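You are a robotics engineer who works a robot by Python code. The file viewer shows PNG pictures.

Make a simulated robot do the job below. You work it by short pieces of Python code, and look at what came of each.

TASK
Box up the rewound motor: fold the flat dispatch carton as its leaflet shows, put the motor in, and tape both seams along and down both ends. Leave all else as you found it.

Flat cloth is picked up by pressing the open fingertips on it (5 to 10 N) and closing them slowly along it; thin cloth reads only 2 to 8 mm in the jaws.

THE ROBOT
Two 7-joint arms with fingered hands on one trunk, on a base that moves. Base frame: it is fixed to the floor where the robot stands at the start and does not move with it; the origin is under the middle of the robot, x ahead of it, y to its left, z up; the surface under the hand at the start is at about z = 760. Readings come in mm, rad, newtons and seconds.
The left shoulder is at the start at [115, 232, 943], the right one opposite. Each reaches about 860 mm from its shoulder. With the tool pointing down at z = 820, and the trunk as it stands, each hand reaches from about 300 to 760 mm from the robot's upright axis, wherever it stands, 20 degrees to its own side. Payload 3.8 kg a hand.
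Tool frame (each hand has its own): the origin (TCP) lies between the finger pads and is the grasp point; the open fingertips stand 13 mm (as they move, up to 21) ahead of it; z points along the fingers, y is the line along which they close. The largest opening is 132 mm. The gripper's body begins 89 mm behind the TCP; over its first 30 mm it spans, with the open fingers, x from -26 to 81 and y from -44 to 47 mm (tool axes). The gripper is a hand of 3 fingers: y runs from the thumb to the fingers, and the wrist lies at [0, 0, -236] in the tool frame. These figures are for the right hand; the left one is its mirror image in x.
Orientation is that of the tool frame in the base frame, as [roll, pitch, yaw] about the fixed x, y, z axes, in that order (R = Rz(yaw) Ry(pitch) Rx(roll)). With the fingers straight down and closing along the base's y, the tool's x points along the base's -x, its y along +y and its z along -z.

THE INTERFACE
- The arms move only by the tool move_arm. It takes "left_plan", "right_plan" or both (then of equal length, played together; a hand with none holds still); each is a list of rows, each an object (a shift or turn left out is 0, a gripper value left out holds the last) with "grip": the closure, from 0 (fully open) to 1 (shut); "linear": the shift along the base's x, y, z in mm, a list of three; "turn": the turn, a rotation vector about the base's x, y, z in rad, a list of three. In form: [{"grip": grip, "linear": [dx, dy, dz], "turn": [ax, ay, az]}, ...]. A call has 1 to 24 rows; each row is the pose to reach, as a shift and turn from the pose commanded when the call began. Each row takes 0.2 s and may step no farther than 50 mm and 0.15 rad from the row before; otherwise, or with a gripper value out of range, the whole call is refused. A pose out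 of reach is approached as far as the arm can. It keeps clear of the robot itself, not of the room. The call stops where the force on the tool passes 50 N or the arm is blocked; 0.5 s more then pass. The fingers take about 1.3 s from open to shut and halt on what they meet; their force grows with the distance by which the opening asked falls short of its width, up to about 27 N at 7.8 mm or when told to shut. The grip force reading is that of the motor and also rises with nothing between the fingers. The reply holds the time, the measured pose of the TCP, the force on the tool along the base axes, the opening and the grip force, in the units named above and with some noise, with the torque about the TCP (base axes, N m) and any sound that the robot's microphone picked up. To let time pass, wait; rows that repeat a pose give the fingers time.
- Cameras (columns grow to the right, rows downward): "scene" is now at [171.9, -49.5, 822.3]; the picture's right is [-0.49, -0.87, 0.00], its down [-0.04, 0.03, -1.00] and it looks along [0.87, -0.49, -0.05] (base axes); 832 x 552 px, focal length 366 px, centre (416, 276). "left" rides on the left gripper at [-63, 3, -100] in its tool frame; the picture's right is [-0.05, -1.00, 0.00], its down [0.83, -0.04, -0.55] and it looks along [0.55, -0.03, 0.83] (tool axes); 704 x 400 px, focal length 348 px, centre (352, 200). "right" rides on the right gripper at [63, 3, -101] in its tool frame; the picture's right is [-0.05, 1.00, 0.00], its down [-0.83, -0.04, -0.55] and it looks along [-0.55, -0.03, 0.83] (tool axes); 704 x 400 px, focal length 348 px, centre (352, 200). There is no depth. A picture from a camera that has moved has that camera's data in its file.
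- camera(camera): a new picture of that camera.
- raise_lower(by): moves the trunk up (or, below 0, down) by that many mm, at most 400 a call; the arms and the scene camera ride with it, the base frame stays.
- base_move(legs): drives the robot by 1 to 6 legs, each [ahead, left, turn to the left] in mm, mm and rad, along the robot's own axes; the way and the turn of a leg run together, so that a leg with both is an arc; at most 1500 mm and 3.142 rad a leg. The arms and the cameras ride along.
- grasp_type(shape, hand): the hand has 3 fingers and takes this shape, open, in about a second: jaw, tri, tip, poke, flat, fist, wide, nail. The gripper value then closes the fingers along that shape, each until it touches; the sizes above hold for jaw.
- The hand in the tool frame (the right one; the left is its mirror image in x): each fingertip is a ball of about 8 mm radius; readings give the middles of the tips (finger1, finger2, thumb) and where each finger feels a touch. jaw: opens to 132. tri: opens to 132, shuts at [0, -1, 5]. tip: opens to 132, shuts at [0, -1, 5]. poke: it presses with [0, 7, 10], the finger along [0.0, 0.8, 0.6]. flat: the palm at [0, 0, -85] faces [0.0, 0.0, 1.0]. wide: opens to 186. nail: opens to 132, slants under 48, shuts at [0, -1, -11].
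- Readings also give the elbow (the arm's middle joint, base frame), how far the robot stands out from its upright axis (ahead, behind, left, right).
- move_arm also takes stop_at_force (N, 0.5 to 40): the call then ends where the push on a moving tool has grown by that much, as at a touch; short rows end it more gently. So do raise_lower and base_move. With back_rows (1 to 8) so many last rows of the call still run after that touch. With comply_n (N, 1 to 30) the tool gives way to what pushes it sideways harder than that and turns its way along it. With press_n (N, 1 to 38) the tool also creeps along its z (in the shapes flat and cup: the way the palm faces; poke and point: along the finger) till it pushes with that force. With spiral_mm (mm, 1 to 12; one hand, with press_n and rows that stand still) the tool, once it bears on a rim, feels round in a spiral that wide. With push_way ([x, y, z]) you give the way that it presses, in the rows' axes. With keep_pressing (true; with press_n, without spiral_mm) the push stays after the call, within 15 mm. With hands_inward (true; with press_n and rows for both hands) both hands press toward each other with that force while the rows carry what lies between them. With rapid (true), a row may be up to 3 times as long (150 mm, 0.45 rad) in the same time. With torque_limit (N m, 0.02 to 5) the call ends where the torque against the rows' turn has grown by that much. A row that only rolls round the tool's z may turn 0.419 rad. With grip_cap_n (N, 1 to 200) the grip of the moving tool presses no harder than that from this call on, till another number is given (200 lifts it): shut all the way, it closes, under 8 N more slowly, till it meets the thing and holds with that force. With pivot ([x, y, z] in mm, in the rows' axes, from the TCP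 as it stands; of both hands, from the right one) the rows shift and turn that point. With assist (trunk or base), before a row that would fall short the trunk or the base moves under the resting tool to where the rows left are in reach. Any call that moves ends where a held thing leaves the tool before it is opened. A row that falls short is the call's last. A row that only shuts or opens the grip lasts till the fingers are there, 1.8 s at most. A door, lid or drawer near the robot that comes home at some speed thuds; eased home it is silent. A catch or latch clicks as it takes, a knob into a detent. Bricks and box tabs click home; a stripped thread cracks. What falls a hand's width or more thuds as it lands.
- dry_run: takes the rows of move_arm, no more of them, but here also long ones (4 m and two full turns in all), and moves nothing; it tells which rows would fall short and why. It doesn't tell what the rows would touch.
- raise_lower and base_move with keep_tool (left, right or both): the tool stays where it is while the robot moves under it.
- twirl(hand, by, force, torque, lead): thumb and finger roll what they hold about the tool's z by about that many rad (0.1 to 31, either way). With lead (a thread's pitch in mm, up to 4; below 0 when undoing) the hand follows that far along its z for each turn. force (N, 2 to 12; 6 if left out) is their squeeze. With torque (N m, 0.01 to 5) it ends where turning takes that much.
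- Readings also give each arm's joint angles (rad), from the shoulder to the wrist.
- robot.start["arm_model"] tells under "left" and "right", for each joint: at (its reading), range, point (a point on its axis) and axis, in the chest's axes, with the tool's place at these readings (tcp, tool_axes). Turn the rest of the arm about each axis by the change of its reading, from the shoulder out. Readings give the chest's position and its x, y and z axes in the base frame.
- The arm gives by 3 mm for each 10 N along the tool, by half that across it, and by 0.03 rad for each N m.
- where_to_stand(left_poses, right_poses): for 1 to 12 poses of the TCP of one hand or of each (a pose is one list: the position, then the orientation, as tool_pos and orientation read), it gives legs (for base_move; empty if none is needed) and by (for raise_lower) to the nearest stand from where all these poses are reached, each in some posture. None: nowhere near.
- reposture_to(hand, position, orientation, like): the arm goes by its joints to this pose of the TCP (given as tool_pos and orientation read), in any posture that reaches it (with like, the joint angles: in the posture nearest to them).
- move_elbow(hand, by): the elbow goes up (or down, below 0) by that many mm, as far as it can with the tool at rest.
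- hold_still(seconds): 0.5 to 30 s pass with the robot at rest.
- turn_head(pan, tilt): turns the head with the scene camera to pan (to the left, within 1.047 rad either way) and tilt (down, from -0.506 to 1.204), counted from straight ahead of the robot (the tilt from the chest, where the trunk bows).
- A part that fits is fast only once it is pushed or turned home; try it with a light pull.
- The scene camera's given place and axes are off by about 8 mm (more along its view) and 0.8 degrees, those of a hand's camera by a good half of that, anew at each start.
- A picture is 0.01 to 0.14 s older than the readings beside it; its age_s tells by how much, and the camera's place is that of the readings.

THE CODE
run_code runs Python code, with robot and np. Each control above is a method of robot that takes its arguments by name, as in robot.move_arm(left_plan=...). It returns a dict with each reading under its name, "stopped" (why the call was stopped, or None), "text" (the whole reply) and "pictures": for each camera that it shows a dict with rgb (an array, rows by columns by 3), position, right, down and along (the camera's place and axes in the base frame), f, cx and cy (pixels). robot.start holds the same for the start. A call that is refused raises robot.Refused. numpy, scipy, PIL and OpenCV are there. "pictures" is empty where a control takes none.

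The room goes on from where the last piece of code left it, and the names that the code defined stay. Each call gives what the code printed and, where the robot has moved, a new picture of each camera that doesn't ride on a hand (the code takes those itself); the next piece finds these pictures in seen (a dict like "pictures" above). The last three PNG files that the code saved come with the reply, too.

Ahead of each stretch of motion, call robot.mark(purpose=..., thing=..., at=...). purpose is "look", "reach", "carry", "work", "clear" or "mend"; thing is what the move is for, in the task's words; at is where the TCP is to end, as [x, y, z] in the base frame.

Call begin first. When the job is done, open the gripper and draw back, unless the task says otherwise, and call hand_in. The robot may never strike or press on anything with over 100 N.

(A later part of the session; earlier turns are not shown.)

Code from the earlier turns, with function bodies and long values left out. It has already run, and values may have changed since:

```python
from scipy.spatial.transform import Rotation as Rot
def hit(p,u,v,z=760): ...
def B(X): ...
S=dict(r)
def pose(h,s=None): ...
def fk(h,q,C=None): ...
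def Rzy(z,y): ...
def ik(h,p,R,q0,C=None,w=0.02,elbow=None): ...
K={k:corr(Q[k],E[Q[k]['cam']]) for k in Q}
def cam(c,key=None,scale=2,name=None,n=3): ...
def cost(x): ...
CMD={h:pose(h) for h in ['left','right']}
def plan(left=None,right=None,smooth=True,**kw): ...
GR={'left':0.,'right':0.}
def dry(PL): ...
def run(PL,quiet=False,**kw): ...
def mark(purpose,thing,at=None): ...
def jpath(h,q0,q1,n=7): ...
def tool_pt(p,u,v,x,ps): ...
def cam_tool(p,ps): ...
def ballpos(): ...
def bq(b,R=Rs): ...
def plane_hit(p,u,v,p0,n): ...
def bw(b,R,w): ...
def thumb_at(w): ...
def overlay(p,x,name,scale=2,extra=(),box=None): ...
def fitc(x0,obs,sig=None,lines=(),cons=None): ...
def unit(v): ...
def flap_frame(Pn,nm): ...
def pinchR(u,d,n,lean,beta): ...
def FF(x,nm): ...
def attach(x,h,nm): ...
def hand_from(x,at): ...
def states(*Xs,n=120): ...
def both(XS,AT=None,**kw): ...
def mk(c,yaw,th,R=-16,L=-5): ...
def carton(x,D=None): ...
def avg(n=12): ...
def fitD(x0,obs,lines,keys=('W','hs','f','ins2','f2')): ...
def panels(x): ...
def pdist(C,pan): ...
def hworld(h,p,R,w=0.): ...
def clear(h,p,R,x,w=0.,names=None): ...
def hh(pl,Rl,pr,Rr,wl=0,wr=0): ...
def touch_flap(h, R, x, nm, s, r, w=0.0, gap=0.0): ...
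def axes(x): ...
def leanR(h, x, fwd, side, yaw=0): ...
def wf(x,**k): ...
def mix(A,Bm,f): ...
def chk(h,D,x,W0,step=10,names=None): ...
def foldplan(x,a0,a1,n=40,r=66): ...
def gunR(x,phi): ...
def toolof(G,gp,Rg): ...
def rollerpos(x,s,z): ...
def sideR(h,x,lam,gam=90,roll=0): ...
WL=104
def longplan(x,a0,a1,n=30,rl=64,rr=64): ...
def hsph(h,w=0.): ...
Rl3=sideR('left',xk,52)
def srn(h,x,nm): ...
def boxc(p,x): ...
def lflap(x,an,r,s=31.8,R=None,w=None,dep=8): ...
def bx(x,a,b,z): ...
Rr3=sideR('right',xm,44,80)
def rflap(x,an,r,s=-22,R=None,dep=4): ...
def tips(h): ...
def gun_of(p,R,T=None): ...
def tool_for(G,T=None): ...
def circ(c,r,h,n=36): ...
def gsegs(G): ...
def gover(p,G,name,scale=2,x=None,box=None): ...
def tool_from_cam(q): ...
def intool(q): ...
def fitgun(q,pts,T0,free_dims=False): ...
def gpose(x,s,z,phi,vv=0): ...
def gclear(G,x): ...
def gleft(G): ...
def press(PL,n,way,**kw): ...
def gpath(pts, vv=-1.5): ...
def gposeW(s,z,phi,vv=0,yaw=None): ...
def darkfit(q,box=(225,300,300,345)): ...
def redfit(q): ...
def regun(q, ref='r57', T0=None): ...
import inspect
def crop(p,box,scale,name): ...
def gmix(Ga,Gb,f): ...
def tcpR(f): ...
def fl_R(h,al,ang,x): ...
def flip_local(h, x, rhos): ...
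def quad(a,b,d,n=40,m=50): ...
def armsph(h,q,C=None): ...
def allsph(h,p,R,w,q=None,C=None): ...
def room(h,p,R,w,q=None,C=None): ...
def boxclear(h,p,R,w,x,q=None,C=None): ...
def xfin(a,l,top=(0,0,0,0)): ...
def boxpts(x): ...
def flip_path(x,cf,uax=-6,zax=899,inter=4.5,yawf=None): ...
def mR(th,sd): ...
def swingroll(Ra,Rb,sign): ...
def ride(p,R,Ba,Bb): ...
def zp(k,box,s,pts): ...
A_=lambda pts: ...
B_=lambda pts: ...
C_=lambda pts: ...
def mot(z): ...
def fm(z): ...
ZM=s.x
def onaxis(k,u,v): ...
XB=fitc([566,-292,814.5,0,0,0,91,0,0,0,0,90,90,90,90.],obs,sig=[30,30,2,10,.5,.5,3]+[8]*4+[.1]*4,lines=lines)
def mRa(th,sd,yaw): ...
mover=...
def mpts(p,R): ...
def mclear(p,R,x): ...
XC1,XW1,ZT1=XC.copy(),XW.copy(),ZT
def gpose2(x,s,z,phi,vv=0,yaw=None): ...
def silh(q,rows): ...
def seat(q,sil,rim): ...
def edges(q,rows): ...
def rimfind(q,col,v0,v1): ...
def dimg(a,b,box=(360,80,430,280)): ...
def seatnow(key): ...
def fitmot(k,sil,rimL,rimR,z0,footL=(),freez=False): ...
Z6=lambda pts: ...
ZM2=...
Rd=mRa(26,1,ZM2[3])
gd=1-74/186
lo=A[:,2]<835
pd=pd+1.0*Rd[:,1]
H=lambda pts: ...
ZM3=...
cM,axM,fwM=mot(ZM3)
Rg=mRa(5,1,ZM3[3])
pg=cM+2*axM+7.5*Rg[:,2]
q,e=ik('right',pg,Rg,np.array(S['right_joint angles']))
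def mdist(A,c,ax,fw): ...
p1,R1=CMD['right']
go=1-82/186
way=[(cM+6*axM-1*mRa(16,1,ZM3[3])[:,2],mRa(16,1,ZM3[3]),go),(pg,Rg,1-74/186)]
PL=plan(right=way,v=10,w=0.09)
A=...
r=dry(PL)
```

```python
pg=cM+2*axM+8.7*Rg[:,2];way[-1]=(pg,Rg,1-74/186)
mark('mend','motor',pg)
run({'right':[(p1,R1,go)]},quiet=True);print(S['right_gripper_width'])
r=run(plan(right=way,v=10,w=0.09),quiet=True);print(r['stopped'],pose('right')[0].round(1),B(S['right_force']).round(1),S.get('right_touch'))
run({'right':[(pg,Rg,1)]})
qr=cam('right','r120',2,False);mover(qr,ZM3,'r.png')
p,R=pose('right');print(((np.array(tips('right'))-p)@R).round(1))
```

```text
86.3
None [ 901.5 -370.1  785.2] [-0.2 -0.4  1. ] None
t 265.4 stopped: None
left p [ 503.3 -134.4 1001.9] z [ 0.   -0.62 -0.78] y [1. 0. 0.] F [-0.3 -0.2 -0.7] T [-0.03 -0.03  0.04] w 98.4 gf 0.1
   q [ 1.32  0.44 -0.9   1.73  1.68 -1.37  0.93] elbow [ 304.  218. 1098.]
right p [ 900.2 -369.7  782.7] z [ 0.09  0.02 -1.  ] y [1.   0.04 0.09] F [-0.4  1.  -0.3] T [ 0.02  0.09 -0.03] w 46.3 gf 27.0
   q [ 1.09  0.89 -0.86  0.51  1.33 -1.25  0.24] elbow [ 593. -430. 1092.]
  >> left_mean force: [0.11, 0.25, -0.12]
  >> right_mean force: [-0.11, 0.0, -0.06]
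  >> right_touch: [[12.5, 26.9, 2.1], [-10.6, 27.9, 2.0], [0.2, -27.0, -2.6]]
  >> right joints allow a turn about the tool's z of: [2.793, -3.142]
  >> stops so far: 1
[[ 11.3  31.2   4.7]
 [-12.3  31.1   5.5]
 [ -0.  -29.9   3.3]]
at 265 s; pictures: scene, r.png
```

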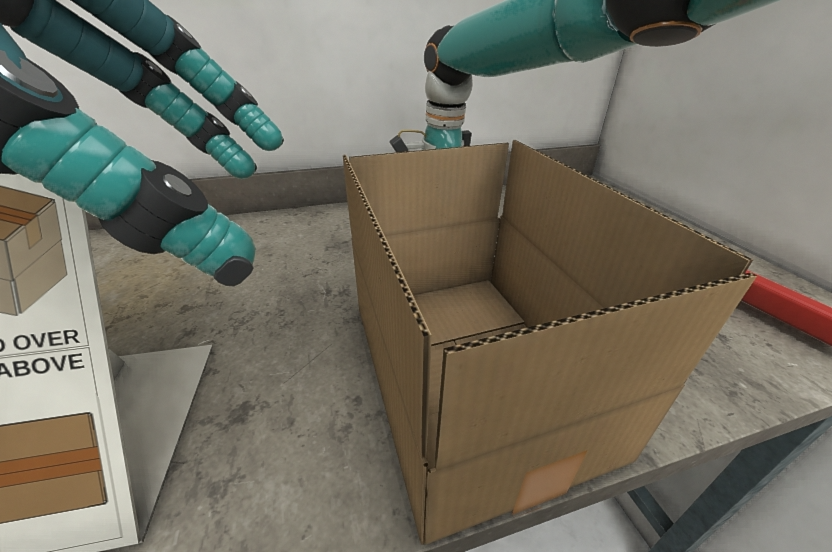

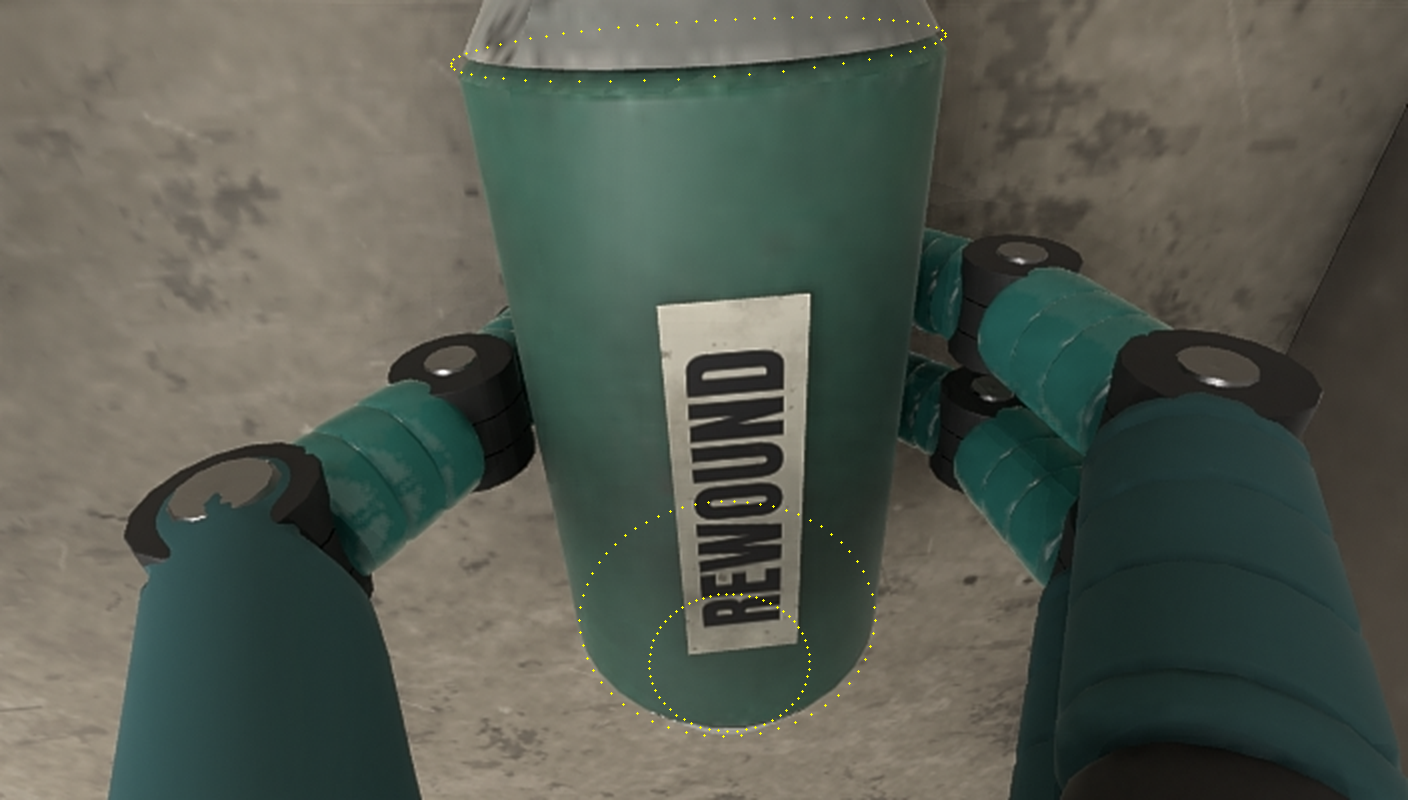

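```python
def seat2(key):
    q=cam('right',key,2,'r.png');a,b=rimfind(q,300,0,330);a2,b2=rimfind(q,365,330,399);e=edges(q,[60,85,260,290])
    return seat(q,e,[(730,2*(b2+1),-1),(600,2*a-3,1)])
z0=seat2('r121')
pG,RG=pose('right');MT=(z0[:3],unit(np.array([1,z0[3]/100,z0[4]/100])),RG.T@fwM);print(pG+RG@MT[0],RG@MT[1])
Rput=mRa(5,1,XB[3]+1.0);cPut=bx(XB,2,-12,795.4+4);pPut=cPut-Rput@MT[0];print(pPut)
way=[(pg+[-6,0,45],Rg,1),(np.array([850,-355,925.]),Rg,1),(np.array([735,-325,1008.]),Rput,1),(pPut+[30,0,218],Rput,1),(pPut+[0,0,175],Rput,1),(pPut,Rput,1)]
PL=plan(right=way,v=40)
q=np.array(S['right_joint angles'])
for p,R,g in PL['right']:
    q,e=ik('right',p,R,q);print(p.round(),q.round(2),round(e,1),fk('right',q)[2][3].round(),boxclear('right',p,R,46,XB,q),mclear(p,R,XB),room('right',p,R,52,q)['wall'],hh(*pose('left'),p,R,98,52))
r=dry(PL)
```

```text
seat [  5.4  -2.2 -18.5   4.9   1.2] [-2.9 -1.1 -3.2 -0.9 11.8  0.7 -6.   0.6  2.6 -2.6]
[ 896.075 -364.76   800.98 ] [0.004 1.    0.006]
[ 570.825 -310.414  781.098]
[ 900. -369.  806.] [ 1.08  0.95 -0.85  0.63  1.34 -1.3   0.31] 0.0 [ 595. -446. 1101.] ('Rt', 76) ('Fw', 167.4) 319 342.6
[ 894. -369.  838.] [ 1.07  1.03 -0.84  0.78  1.35 -1.37  0.39] 0.0 [ 593. -470. 1114.] ('Rt', 99) ('Ft', 161.5) 295 337.5
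[ 881. -366.  873.] [ 1.06  1.12 -0.83  0.96  1.36 -1.43  0.48] 0.0 [ 589. -494. 1130.] ('Ft', 110) ('Ft', 148.3) 271 320.9
[ 863. -359.  906.] [ 1.06  1.2  -0.8   1.13  1.39 -1.49  0.58] 0.0 [ 584. -514. 1145.] ('Ft', 92) ('Ft', 129.9) 251 301.6
[ 841. -352.  937.] [ 1.05  1.27 -0.78  1.28  1.42 -1.54  0.68] 0.0 [ 577. -531. 1160.] ('Ft', 74) ('Ft', 107.2) 234 279.4
[ 815. -344.  964.] [ 1.05  1.33 -0.75  1.43  1.46 -1.59  0.78] 0.0 [ 571. -545. 1173.] ('Ft', 66) ('Ft', 81.0) 220 257.6
[ 787. -336.  988.] [ 1.05  1.39 -0.73  1.57  1.5  -1.63  0.88] 0.0 [ 564. -558. 1186.] ('Ft', 55) ('Ft', 56.0) 207 235.0
[ 754. -328. 1005.] [ 1.04  1.45 -0.7   1.71  1.55 -1.65  1.  ] 0.0 [ 556. -570. 1197.] ('Ft', 42) ('Ft', 41.2) 195 210.7
[ 716. -322. 1008.] [ 1.01  1.5  -0.68  1.87  1.59 -1.64  1.11] 0.0 [ 546. -582. 1205.] ('Ft', 39) ('Ft', 40.5) 183 182.6
[ 678. -317. 1007.] [ 0.98  1.55 -0.66  2.02  1.62 -1.61  1.22] 0.0 [ 536. -593. 1213.] ('Ft', 42) ('Ft', 37.2) 172 155.5
[ 640. -313. 1004.] [ 0.95  1.59 -0.65  2.17  1.64 -1.58  1.33] 0.0 [ 528. -601. 1221.] ('Ft', 44) ('Rt', 43.7) 164 132.8
[ 602. -310.  999.] [ 0.88  1.6  -0.56  2.3   1.65 -1.58  1.45] 0.0 [ 523. -608. 1218.] ('Rt', 65) ('Rt', 42.2) 157 117.0
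[ 576. -310.  973.] [ 0.81  1.6  -0.58  2.4   1.59 -1.53  1.53] 0.0 [ 520. -612. 1212.] ('Rt', 55) ('Rt', 20.7) 153 100.0
[ 571. -310.  936.] [ 0.74  1.56 -0.63  2.42  1.46 -1.48  1.56] 0.0 [ 521. -612. 1193.] ('Rt', 51) ('Rt', 9.5) 153 81.5
[ 571. -310.  898.] [ 0.68  1.51 -0.7   2.4   1.34 -1.44  1.56] 0.0 [ 522. -610. 1170.] ('Rt', 48) ('Rt', 9.0) 155 73.2
[ 571. -310.  860.] [ 0.63  1.45 -0.76  2.37  1.21 -1.41  1.56] 0.0 [ 522. -608. 1146.] ('Rt', 24) ('Rt', 8.5) 157 78.1
[ 571. -310.  821.] [ 0.58  1.38 -0.82  2.32  1.1  -1.37  1.56] 0.0 [ 520. -605. 1122.] ('Rt', 21) ('Rw', 8.3) 160 95.4
[ 571. -310.  794.] [ 0.55  1.34 -0.85  2.27  1.03 -1.34  1.55] 0.0 [ 517. -602. 1105.] ('Rb', 12) ('Rw', 8.3) 163 112.5
[ 571. -310.  781.] [ 0.53  1.32 -0.87  2.24  1.   -1.32  1.54] 0.0 [ 516. -601. 1097.] ('Rb', -1) ('Rw', 8.4) 164 116.6
DRY 19 rows: every row is in reach
right fingertips at the last pose, as now bent (base frame): [[457.0, -491.0, 778.0], [449.0, -514.0, 778.0], [396.0, -482.0, 775.0]]
at 265 s; pictures: scene, r.png
```

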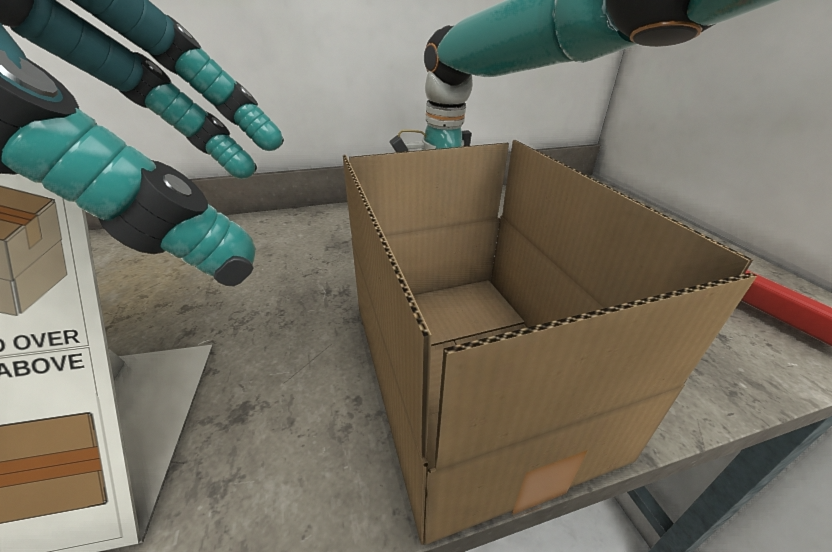

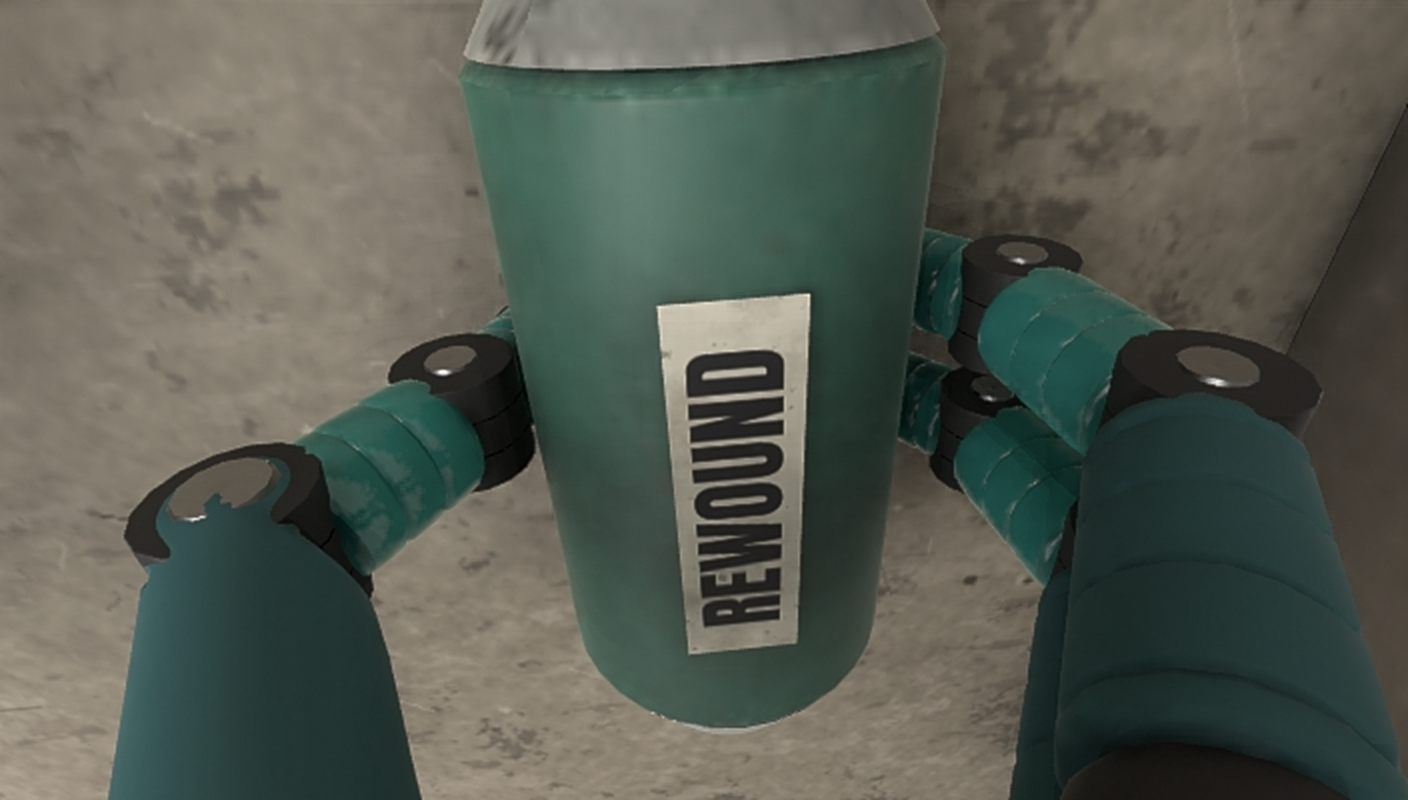

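```python
def edges(q,rows):
    im=q['rgb'].astype(float);g=im[:,:,1]-im[:,:,0];o=[]
    for v in rows:
        gg=g[v-1:v+2].mean(0);lo,hi=(200,490) if v<150 else (270,460);m=np.where(gg[lo:hi]>7)[0]+lo
        o+=[(2*float(m.min()),2*v+1),(2*float(m.max()+1),2*v+1)]
    return o
def seat2(key):
    q=cam('right',key,2,'r.png');a,b=rimfind(q,300,0,330);a2,b2=rimfind(q,365,335,399);e=edges(q,[55,80,300,310])
    return seat(q,e,[(730,2*(b2+1),-1),(600,2*a-2,1)])
z0=seat2('r121')
mark('carry','motor',pg+[-3,0,25])
run(plan(right=[(pg+[-3,0,25],Rg,1)],v=10))
z1=seat2('r122');print(dimg('r121','r122',(320,130,420,340)))
```

```text
seat [ -0.8  -0.  -11.4   1.1   0.5] [ 0.1  0.1 -0.  -0.1 -0.2 -0.4 -0.1  0.1 -0.2  0.2]
t 266.8 stopped: None
left p [ 504.3 -134.4 1001.8] z [ 0.   -0.62 -0.78] y [1. 0. 0.] F [0.6 0.1 0.1] T [-0.01 -0.01  0.04] w 98.4 gf 0.1
   q [ 1.32  0.44 -0.9   1.73  1.68 -1.37  0.93] elbow [ 304.  218. 1098.]
right p [ 898.9 -369.   810.1] z [ 0.09  0.02 -1.  ] y [1.   0.04 0.09] F [  0.2   0.2 -11. ] T [-0.03 -0.01  0.  ] w 44.7 gf 27.6
   q [ 1.07  0.96 -0.84  0.66  1.33 -1.31  0.32] elbow [ 593. -451. 1100.]
  >> right_touch: [[12.3, 27.5, 1.2], [-10.7, 25.8, 3.1], [-0.1, -24.9, -2.8]]
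  >> right joints allow a turn about the tool's z of: [2.618, -3.316]
  >> stops so far: 1
seat [ -1.1   0.8 -12.9   1.3  -0.3] [ 0.1 -0.  -0.   0.1 -0.5 -1.1 -0.1  0.5 -0.4  0.4]
[0.1  5.96]
at 267 s; pictures: scene, r.png
```

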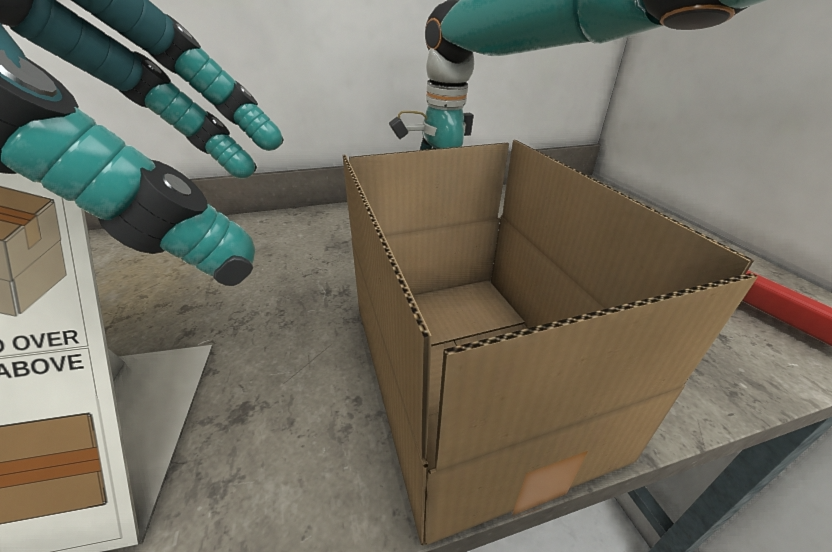

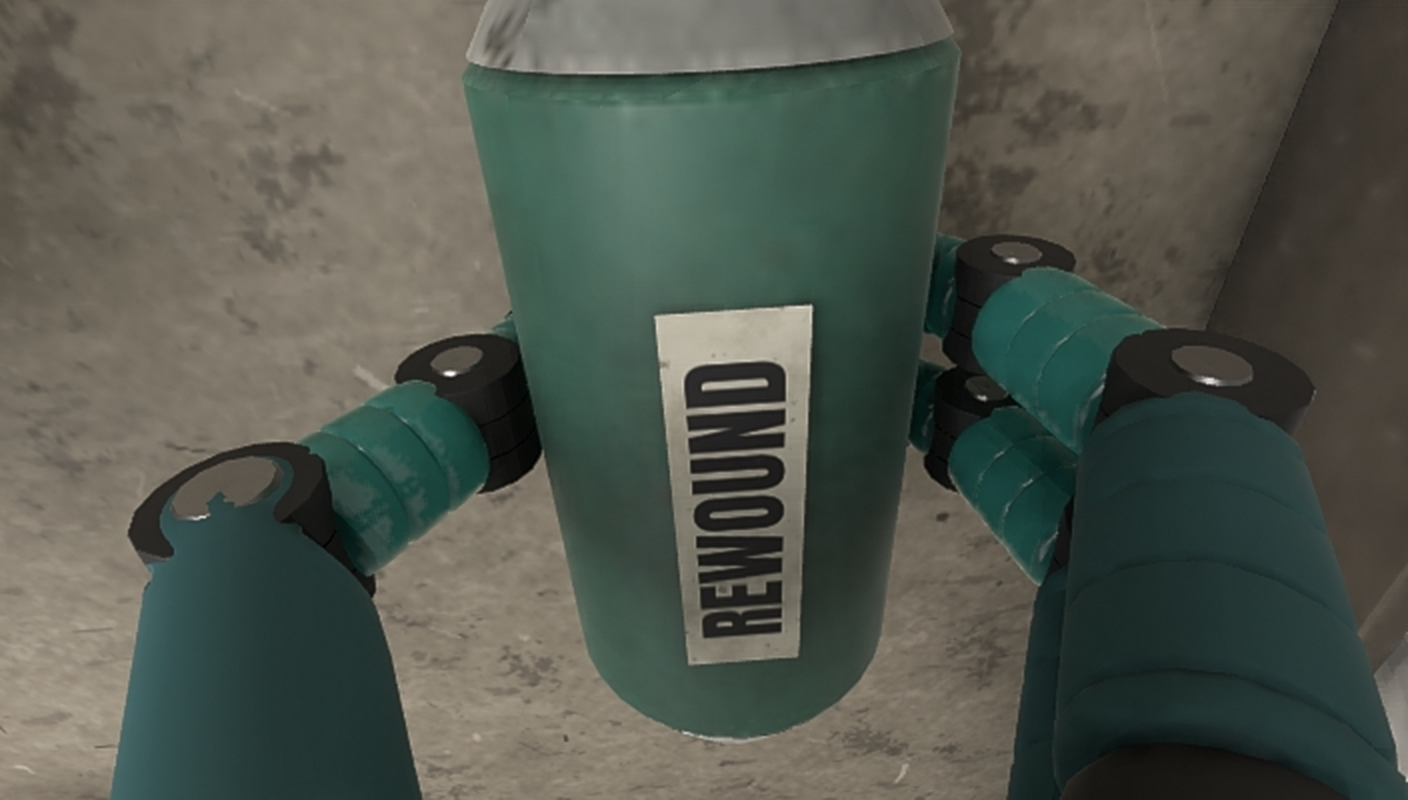

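```python
MT=(z1[:3],unit(np.array([1,z1[3]/100,z1[4]/100])),MT[2])
Rput=mRa(5,1,XB[3]+1.2);cPut=bx(XB,2,-12,795.4+4);pPut=cPut-Rput@MT[0];print(pPut)
way=[(np.array([880,-364,880.]),Rg,1),(np.array([815,-345,965.]),Rput,1),(np.array([715,-320,1003.]),Rput,1),(pPut+[35,0,212],Rput,1),(pPut+[0,0,196],Rput,1)]
PL=plan(right=way,v=30);print(len(PL['right']),[mclear(p,R,XB)[1] for p,R,g in PL['right']])
mark('carry','motor',pPut);run(PL)
z2=seat2('r123');qs=cam('scene','s123',2,'s.png');ql=cam('left','l123',2,'l.png')
```

```text
[ 567.178 -304.136  786.465]
17 [167.3, 161.4, 151.8, 139.2, 123.4, 105.4, 84.2, 59.8, 38.7, 26.8, 30.6, 28.5, 32.2, 38.8, 36.4, 27.8, 23.2]
t 270.6 stopped: None
left p [ 504.9 -134.1 1000.5] z [ 0.   -0.62 -0.78] y [1. 0. 0.] F [-0.6  0.4 -0.8] T [0.04 0.   0.02] w 98.4 gf 0.2
   q [ 1.32  0.44 -0.9   1.74  1.68 -1.37  0.93] elbow [ 307.  217. 1096.]
right p [ 567.  -304.5  980.2] z [ 0.09  0.02 -1.  ] y [1.   0.03 0.09] F [ -0.5  -0.2 -11.1] T [0.02 0.02 0.01] w 43.5 gf 27.1
   q [ 0.91  1.62 -0.65  2.43  1.62 -1.52  1.56] elbow [ 524. -608. 1221.]
  >> right_touch: [[12.0, 27.8, 3.1], [-9.9, 27.0, 5.1], [0.2, -26.1, -0.9]]
  >> right joints allow a turn about the tool's z of: [1.396, -4.538]
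  >> stops so far: 1
seat [ -1.4   0.5 -13.1   1.4  -1. ] [ 0.1  0.1  0.   0.  -0.5 -1.1 -0.4  0.2 -0.6  0.6]
at 271 s; pictures: scene, r.png, s.png, l.png
```

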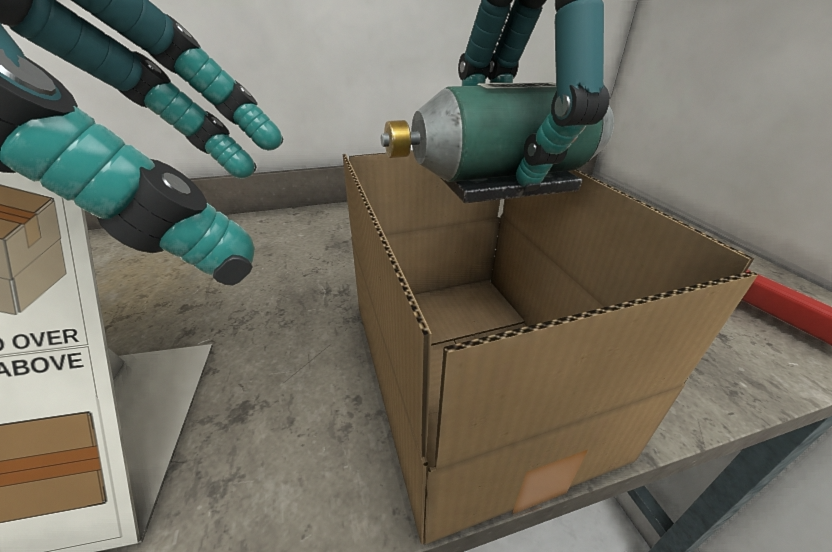

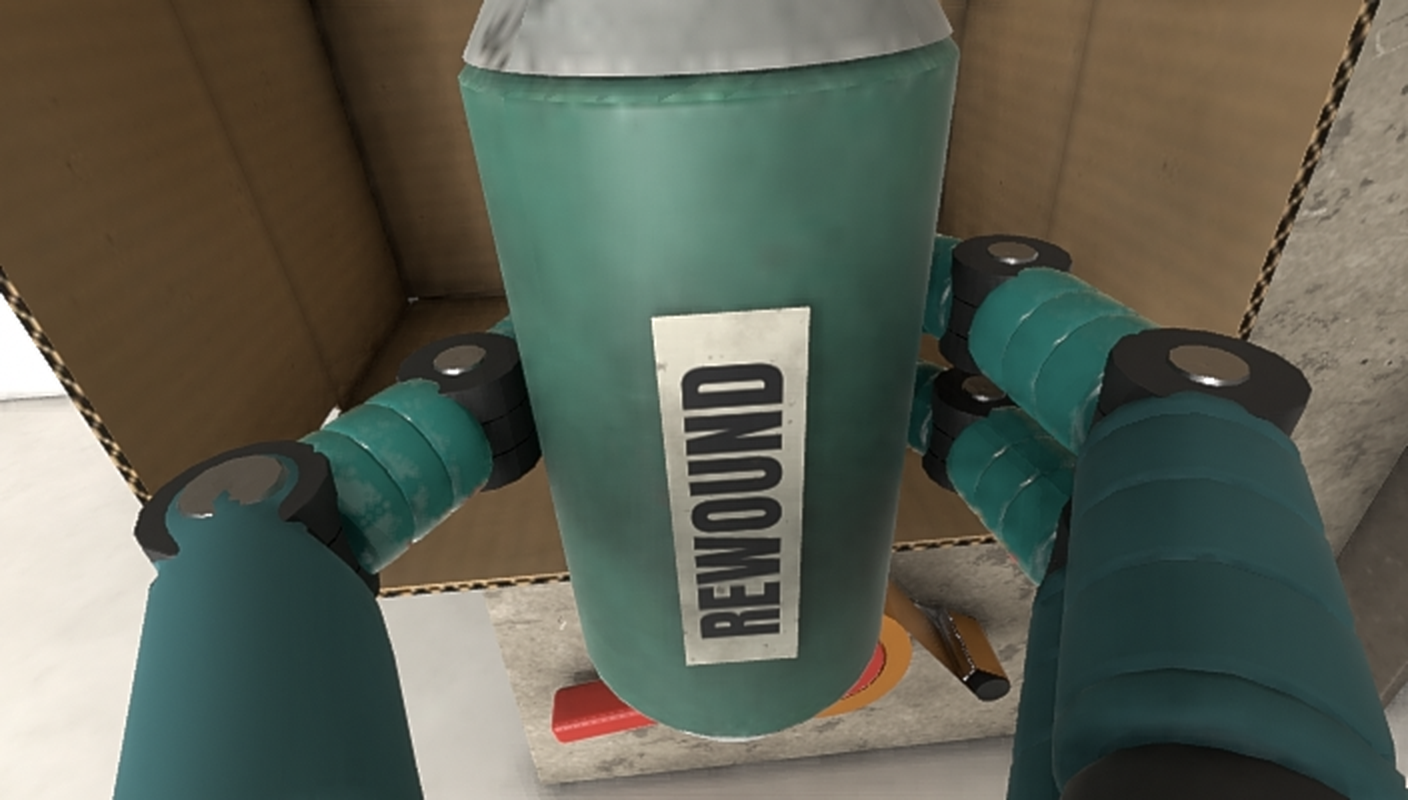

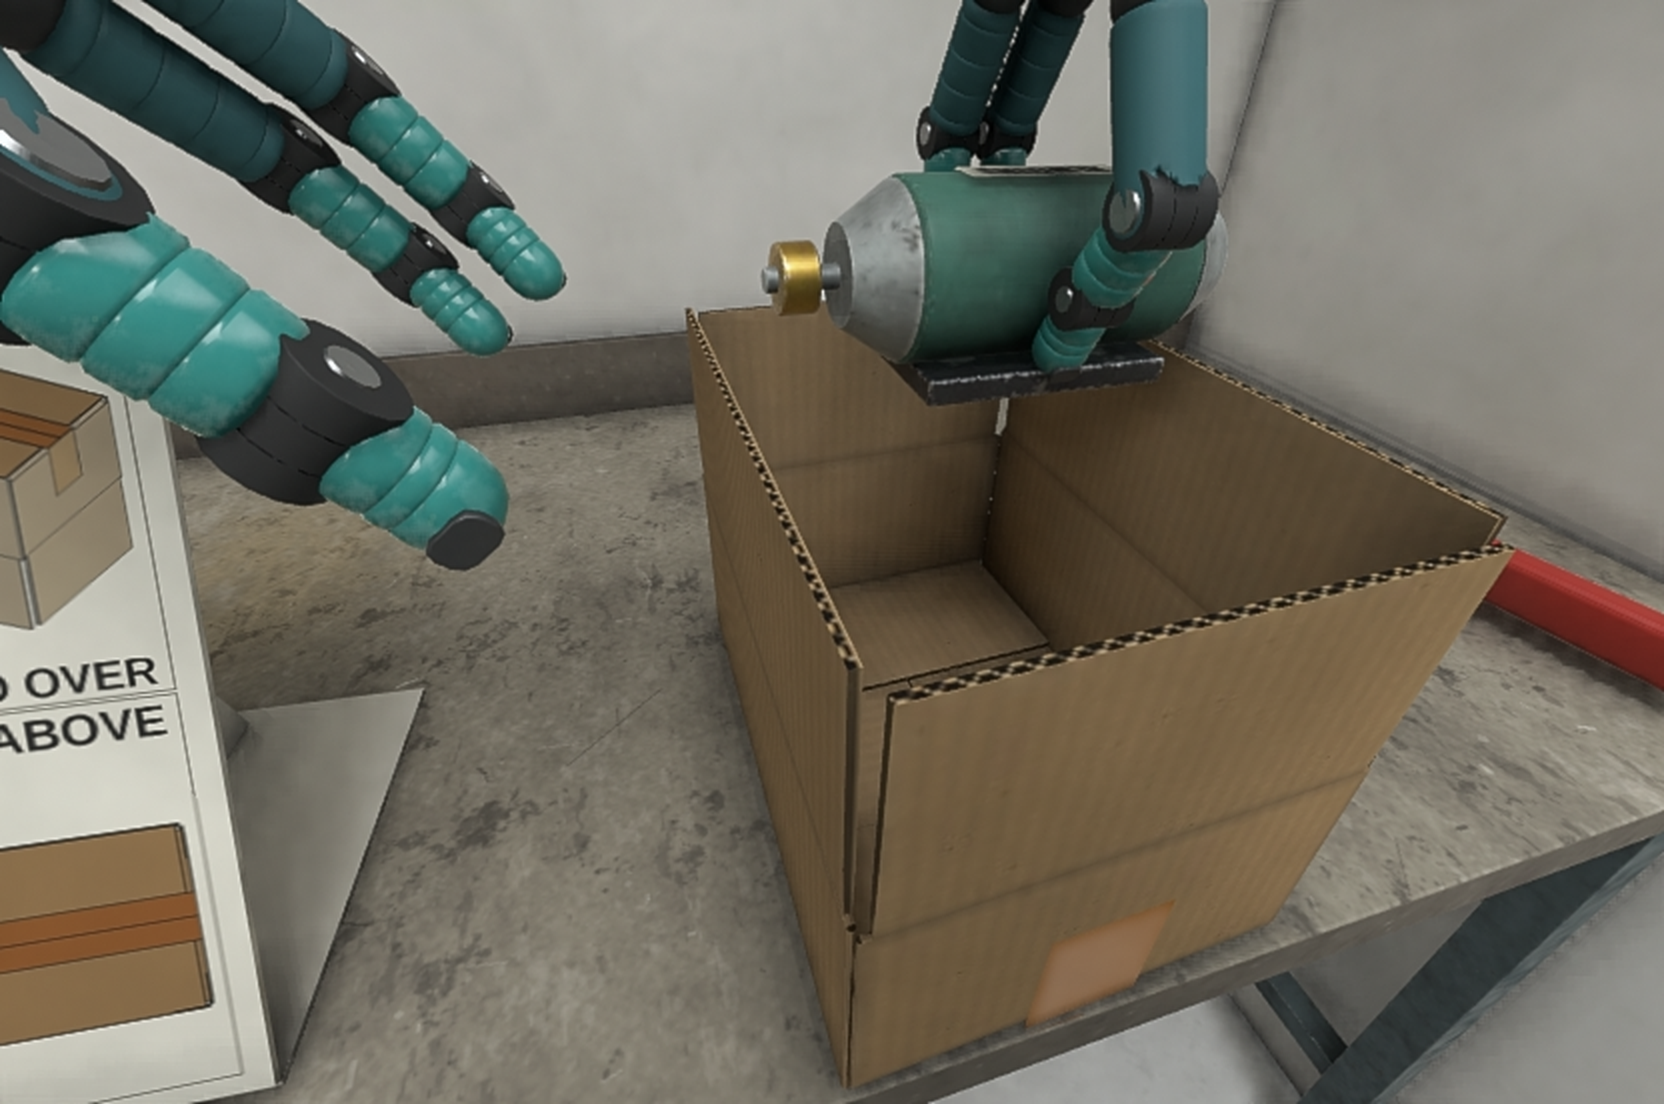

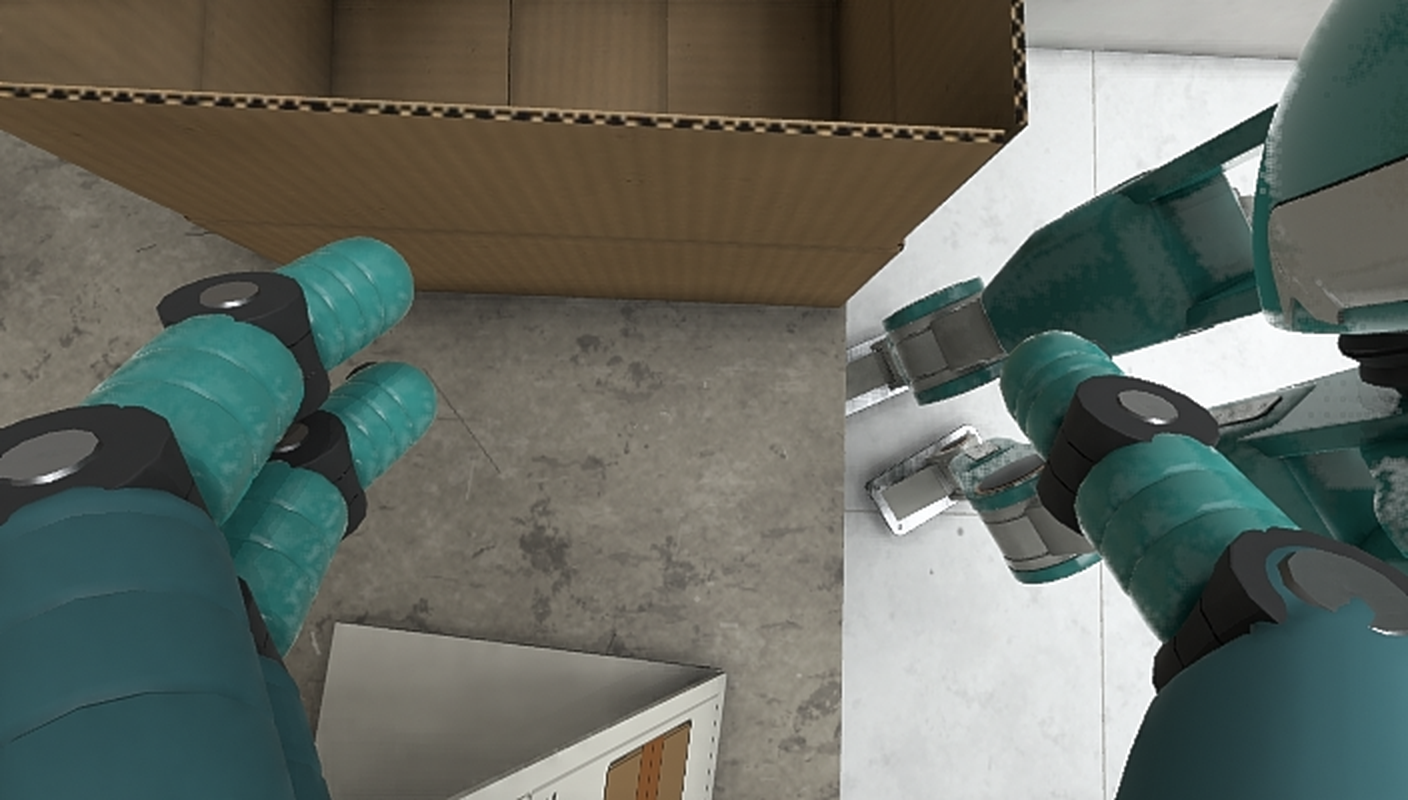

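```python
MT=(z2[:3],unit(np.array([1,z2[3]/100,z2[4]/100])),MT[2])
p,R=pose('right');c=p+R@MT[0];ax=R@MT[1]
print('centre',c.round(1),'ax',ax.round(3))
print('shaft tip s',onaxis('s123',766/2,279/2),'left face',onaxis('s123',838/2,275/2))
for e in ((400/2,591/2),(560/2,579/2),(900/2,548/2),(990/2,540/2)): print('R flap',hit(K['r123'],*e,955).round(1))
for e in ((0,45),(250,56),(500,68)): print('L flap',hit(K['l123'],*e,955).round(1))
print('near wall bottom corner',hit(K['r123'],205,150,766).round(1),'ends',(c+91.5*ax).round(1),(c-67.5*ax).round(1))
print('floor gap',hit(K['l123'],255,25,767).round(1),hit(K['l123'],334,25,767).round(1))
```

```text
centre [ 566.4 -306.2  993.3] ax [-0.014  0.999  0.031]
shaft tip s 92.1 left face 68.7
R flap [ 486.4 -386.4  955. ]
R flap [ 527.7 -387.   955. ]
R flap [ 619.5 -386.   955. ]
R flap [ 644.6 -385.8  955. ]
L flap [ 670.8 -197.2  955. ]
L flap [ 555.3 -198.4  955. ]
L flap [ 435.4 -199.1  955. ]
near wall bottom corner [ 439.6 -385.4  766. ] ends [ 565.1 -214.7  996.1] [ 567.3 -373.6  991.2]
floor gap [ 607.4 -323.9  767. ] [ 525.8 -328.7  767. ]
at 271 s; pictures: none, as the robot has not moved
```

```python
pPut=cPut-Rput@MT[0];pPut[1]=-304.3;print(pPut)
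mark('carry','motor',pPut)
r=run(plan(right=[(pPut+[0,0,12],Rput,1)],v=22))
if not r['stopped']:
    r=run(plan(right=[(pPut+[0,0,-4],Rput,1)],v=4),stop_at_force=10)
    z3=seat2('r124');p,R=pose('right');print((p+R@z3[:3]).round(1))
```

```text
[ 567.513 -304.3    786.309]
t 273.4 stopped: None
left p [ 505.  -134.  1000.6] z [ 0.   -0.62 -0.78] y [1. 0. 0.] F [-0.6  0.4 -0.1] T [-0.01 -0.01 -0.01] w 98.4 gf 0.0
   q [ 1.32  0.44 -0.9   1.74  1.68 -1.37  0.93] elbow [ 309.  220. 1095.]
right p [ 568.5 -304.2  797.4] z [ 0.09  0.02 -1.  ] y [1.   0.03 0.09] F [ -0.8   0.3 -11.5] T [-0.02  0.02 -0.01] w 43.3 gf 26.8
   q [ 0.62  1.36 -0.93  2.29  1.04 -1.32  1.58] elbow [ 524. -595. 1113.]
  >> right_touch: [[10.7, 26.3, 4.2], [-11.5, 26.0, 4.5], [0.6, -26.5, -1.2]]
  >> right joints allow a turn about the tool's z of: [1.92, -4.712]
  >> stops so far: 1
t 274.9 stopped: None
left p [ 504.6 -134.  1000.5] z [ 0.   -0.62 -0.78] y [1. 0. 0.] F [ 0.4 -0.2 -0.1] T [ 0.02  0.01 -0.02] w 98.4 gf 0.2
   q [ 1.32  0.44 -0.9   1.74  1.68 -1.37  0.93] elbow [ 304.  218. 1097.]
right p [ 567.9 -301.5  786.6] z [ 0.08  0.03 -1.  ] y [1.   0.03 0.08] F [ 0.1 -0.9 -1.4] T [-0.09  0.29  0.01] w 43.3 gf 27.0
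   q [ 0.6   1.33 -0.94  2.26  1.01 -1.31  1.57] elbow [ 521. -594. 1108.]
  >> right_touch: [[10.9, 27.4, 2.5], [-10.1, 26.8, 5.4], [0.4, -26.7, 1.0]]
  >> right joints allow a turn about the tool's z of: [2.094, -4.887]
  >> stops so far: 1
seat [ -2.9   2.5 -11.4  -3.8  -1.9] [ -0.3   0.   -0.1  -0.3   3.6 -15.1   4.   -7.9  -1.9   1.9]
[ 569.5 -304.6  798.1]
at 275 s; pictures: scene, r.png
```

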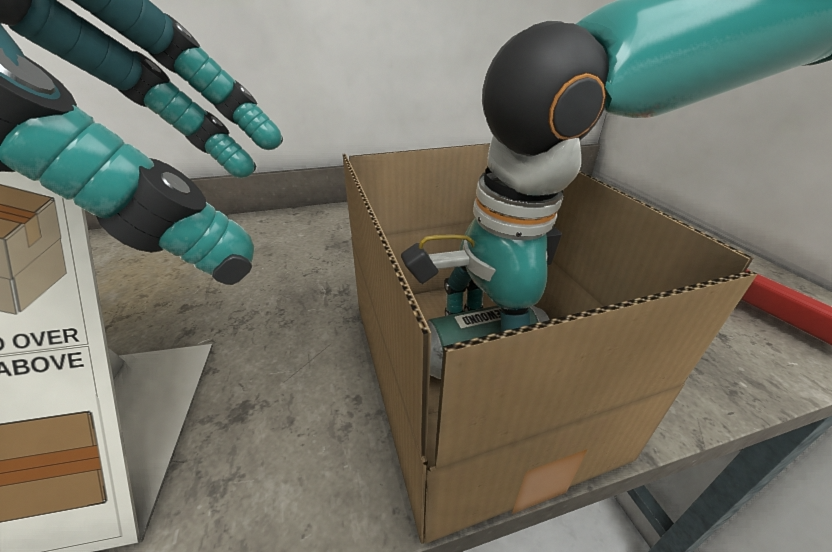

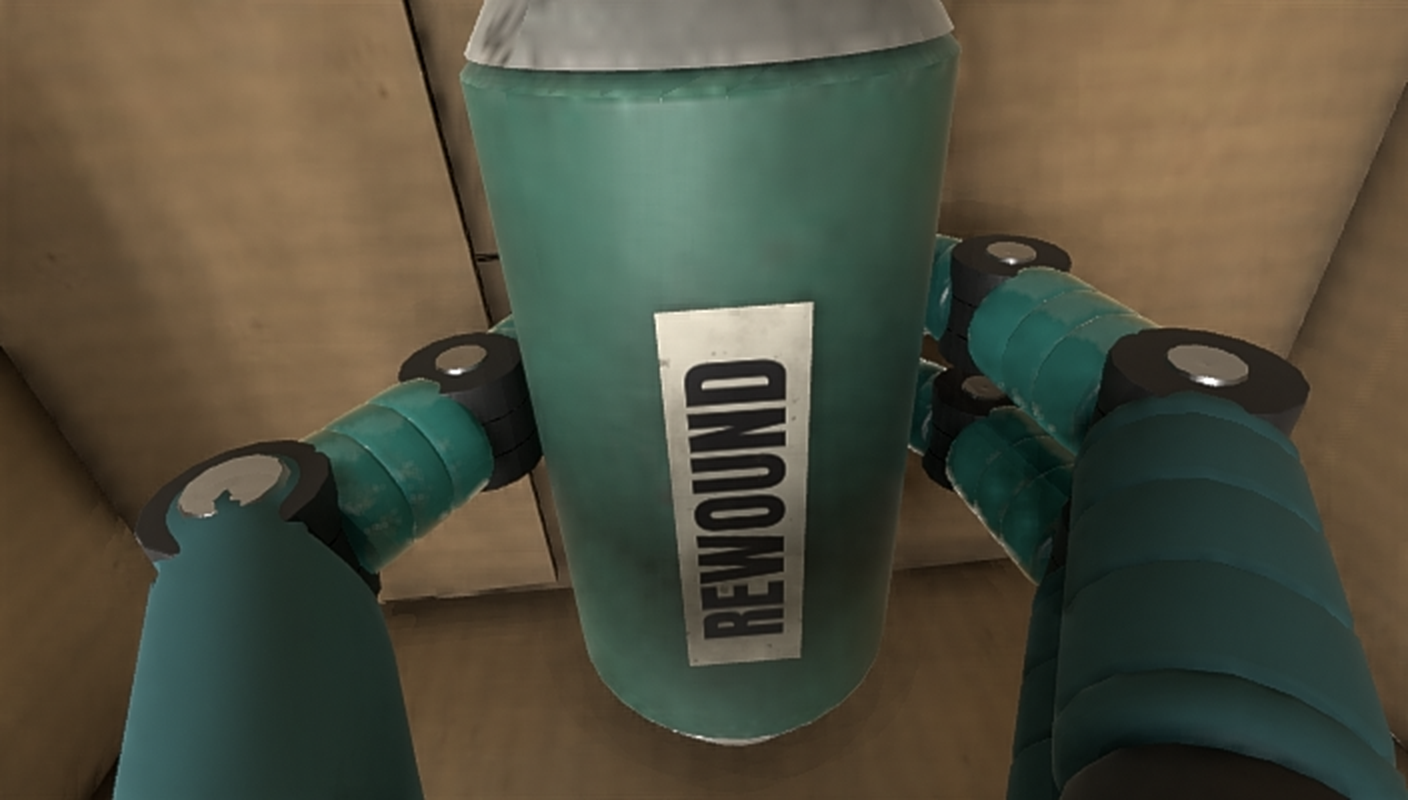

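```python
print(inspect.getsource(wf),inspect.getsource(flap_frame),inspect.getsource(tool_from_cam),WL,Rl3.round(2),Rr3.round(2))
for k in ('r44','r45','r46','r47','l44','l48','r48','r49','r50','l50','r51','l51','l52','l53','l54','l55','l56','l57'):
    p,R=tool_from_cam(K[k]);print(k,boxc(p,XC1).round(0),R[:,2].round(2),R[:,1].round(2))
XF=XB.copy();XF[4:6]=0
def hR(lean,pitch=0,x=None):
    u,v,k=axes(XF if x is None else x);p=np.radians(pitch);l=np.radians(lean)
    y=np.cos(p)*u+np.sin(p)*k;z=np.sin(p)*u-np.cos(p)*k;return Rzy(np.cos(l)*z+np.sin(l)*v,y)
for lean in (10,14,18,22):
    for vv in (-22,-15,-8,0):
        R=hR(lean);p=bx(XF,0,vv,856)
        print(lean,vv,[clear('right',p,R,wf(XF,L=a,F=100,N=100),150,['Lt'])['Lt'] for a in (0,20,30,40,50,60)],clear('right',p,R,XF,150,['Rt']))
```

```text
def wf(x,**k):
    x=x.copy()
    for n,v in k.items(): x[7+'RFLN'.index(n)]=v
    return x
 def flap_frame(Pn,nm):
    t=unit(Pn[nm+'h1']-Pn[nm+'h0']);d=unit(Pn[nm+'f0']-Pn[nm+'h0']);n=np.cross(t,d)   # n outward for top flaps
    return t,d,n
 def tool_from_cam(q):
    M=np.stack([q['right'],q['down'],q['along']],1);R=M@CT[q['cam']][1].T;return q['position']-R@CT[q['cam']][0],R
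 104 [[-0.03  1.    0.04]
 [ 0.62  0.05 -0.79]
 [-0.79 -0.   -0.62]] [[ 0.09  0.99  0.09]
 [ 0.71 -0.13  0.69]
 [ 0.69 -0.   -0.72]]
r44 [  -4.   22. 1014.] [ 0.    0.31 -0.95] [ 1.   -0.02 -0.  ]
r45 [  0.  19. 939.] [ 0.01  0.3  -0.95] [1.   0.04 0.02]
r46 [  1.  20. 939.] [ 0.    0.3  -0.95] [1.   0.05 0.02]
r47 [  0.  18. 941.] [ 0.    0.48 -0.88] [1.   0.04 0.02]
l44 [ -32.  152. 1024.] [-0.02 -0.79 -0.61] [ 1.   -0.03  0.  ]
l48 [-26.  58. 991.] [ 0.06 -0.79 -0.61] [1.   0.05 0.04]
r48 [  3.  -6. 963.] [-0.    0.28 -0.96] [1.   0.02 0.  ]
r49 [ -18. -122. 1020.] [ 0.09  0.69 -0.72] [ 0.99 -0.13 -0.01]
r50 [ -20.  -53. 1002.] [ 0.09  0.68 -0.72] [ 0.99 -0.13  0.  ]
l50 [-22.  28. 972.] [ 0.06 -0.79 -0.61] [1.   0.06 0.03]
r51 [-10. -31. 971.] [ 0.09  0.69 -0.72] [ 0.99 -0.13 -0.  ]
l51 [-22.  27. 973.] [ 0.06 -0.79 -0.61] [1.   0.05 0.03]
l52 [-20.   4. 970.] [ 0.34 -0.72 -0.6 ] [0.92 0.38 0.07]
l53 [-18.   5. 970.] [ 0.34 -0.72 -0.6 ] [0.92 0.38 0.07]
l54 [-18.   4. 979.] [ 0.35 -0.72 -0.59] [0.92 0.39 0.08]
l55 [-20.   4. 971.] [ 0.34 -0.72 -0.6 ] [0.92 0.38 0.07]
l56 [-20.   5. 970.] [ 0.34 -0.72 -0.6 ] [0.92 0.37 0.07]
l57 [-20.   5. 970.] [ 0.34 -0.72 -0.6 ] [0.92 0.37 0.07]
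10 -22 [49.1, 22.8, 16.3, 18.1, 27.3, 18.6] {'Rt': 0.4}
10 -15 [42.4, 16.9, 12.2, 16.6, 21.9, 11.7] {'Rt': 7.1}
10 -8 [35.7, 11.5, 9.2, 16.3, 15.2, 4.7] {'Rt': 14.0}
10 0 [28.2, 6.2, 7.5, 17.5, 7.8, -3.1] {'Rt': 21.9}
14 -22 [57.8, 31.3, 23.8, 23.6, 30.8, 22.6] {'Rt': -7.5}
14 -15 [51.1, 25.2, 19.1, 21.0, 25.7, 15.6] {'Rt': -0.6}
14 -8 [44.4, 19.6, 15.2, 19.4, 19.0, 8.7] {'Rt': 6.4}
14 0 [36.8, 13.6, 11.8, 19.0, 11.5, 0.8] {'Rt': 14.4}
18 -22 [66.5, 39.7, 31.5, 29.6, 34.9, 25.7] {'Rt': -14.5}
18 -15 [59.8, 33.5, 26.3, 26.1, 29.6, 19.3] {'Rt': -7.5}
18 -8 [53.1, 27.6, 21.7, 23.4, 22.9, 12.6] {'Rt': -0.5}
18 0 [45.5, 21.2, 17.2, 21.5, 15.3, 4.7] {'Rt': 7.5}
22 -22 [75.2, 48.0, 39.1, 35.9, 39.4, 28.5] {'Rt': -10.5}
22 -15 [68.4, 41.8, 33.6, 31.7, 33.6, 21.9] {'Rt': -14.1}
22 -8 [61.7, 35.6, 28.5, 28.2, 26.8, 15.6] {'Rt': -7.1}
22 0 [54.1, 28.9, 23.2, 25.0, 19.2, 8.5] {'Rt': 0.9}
at 275 s; pictures: none, as the robot has not moved
```

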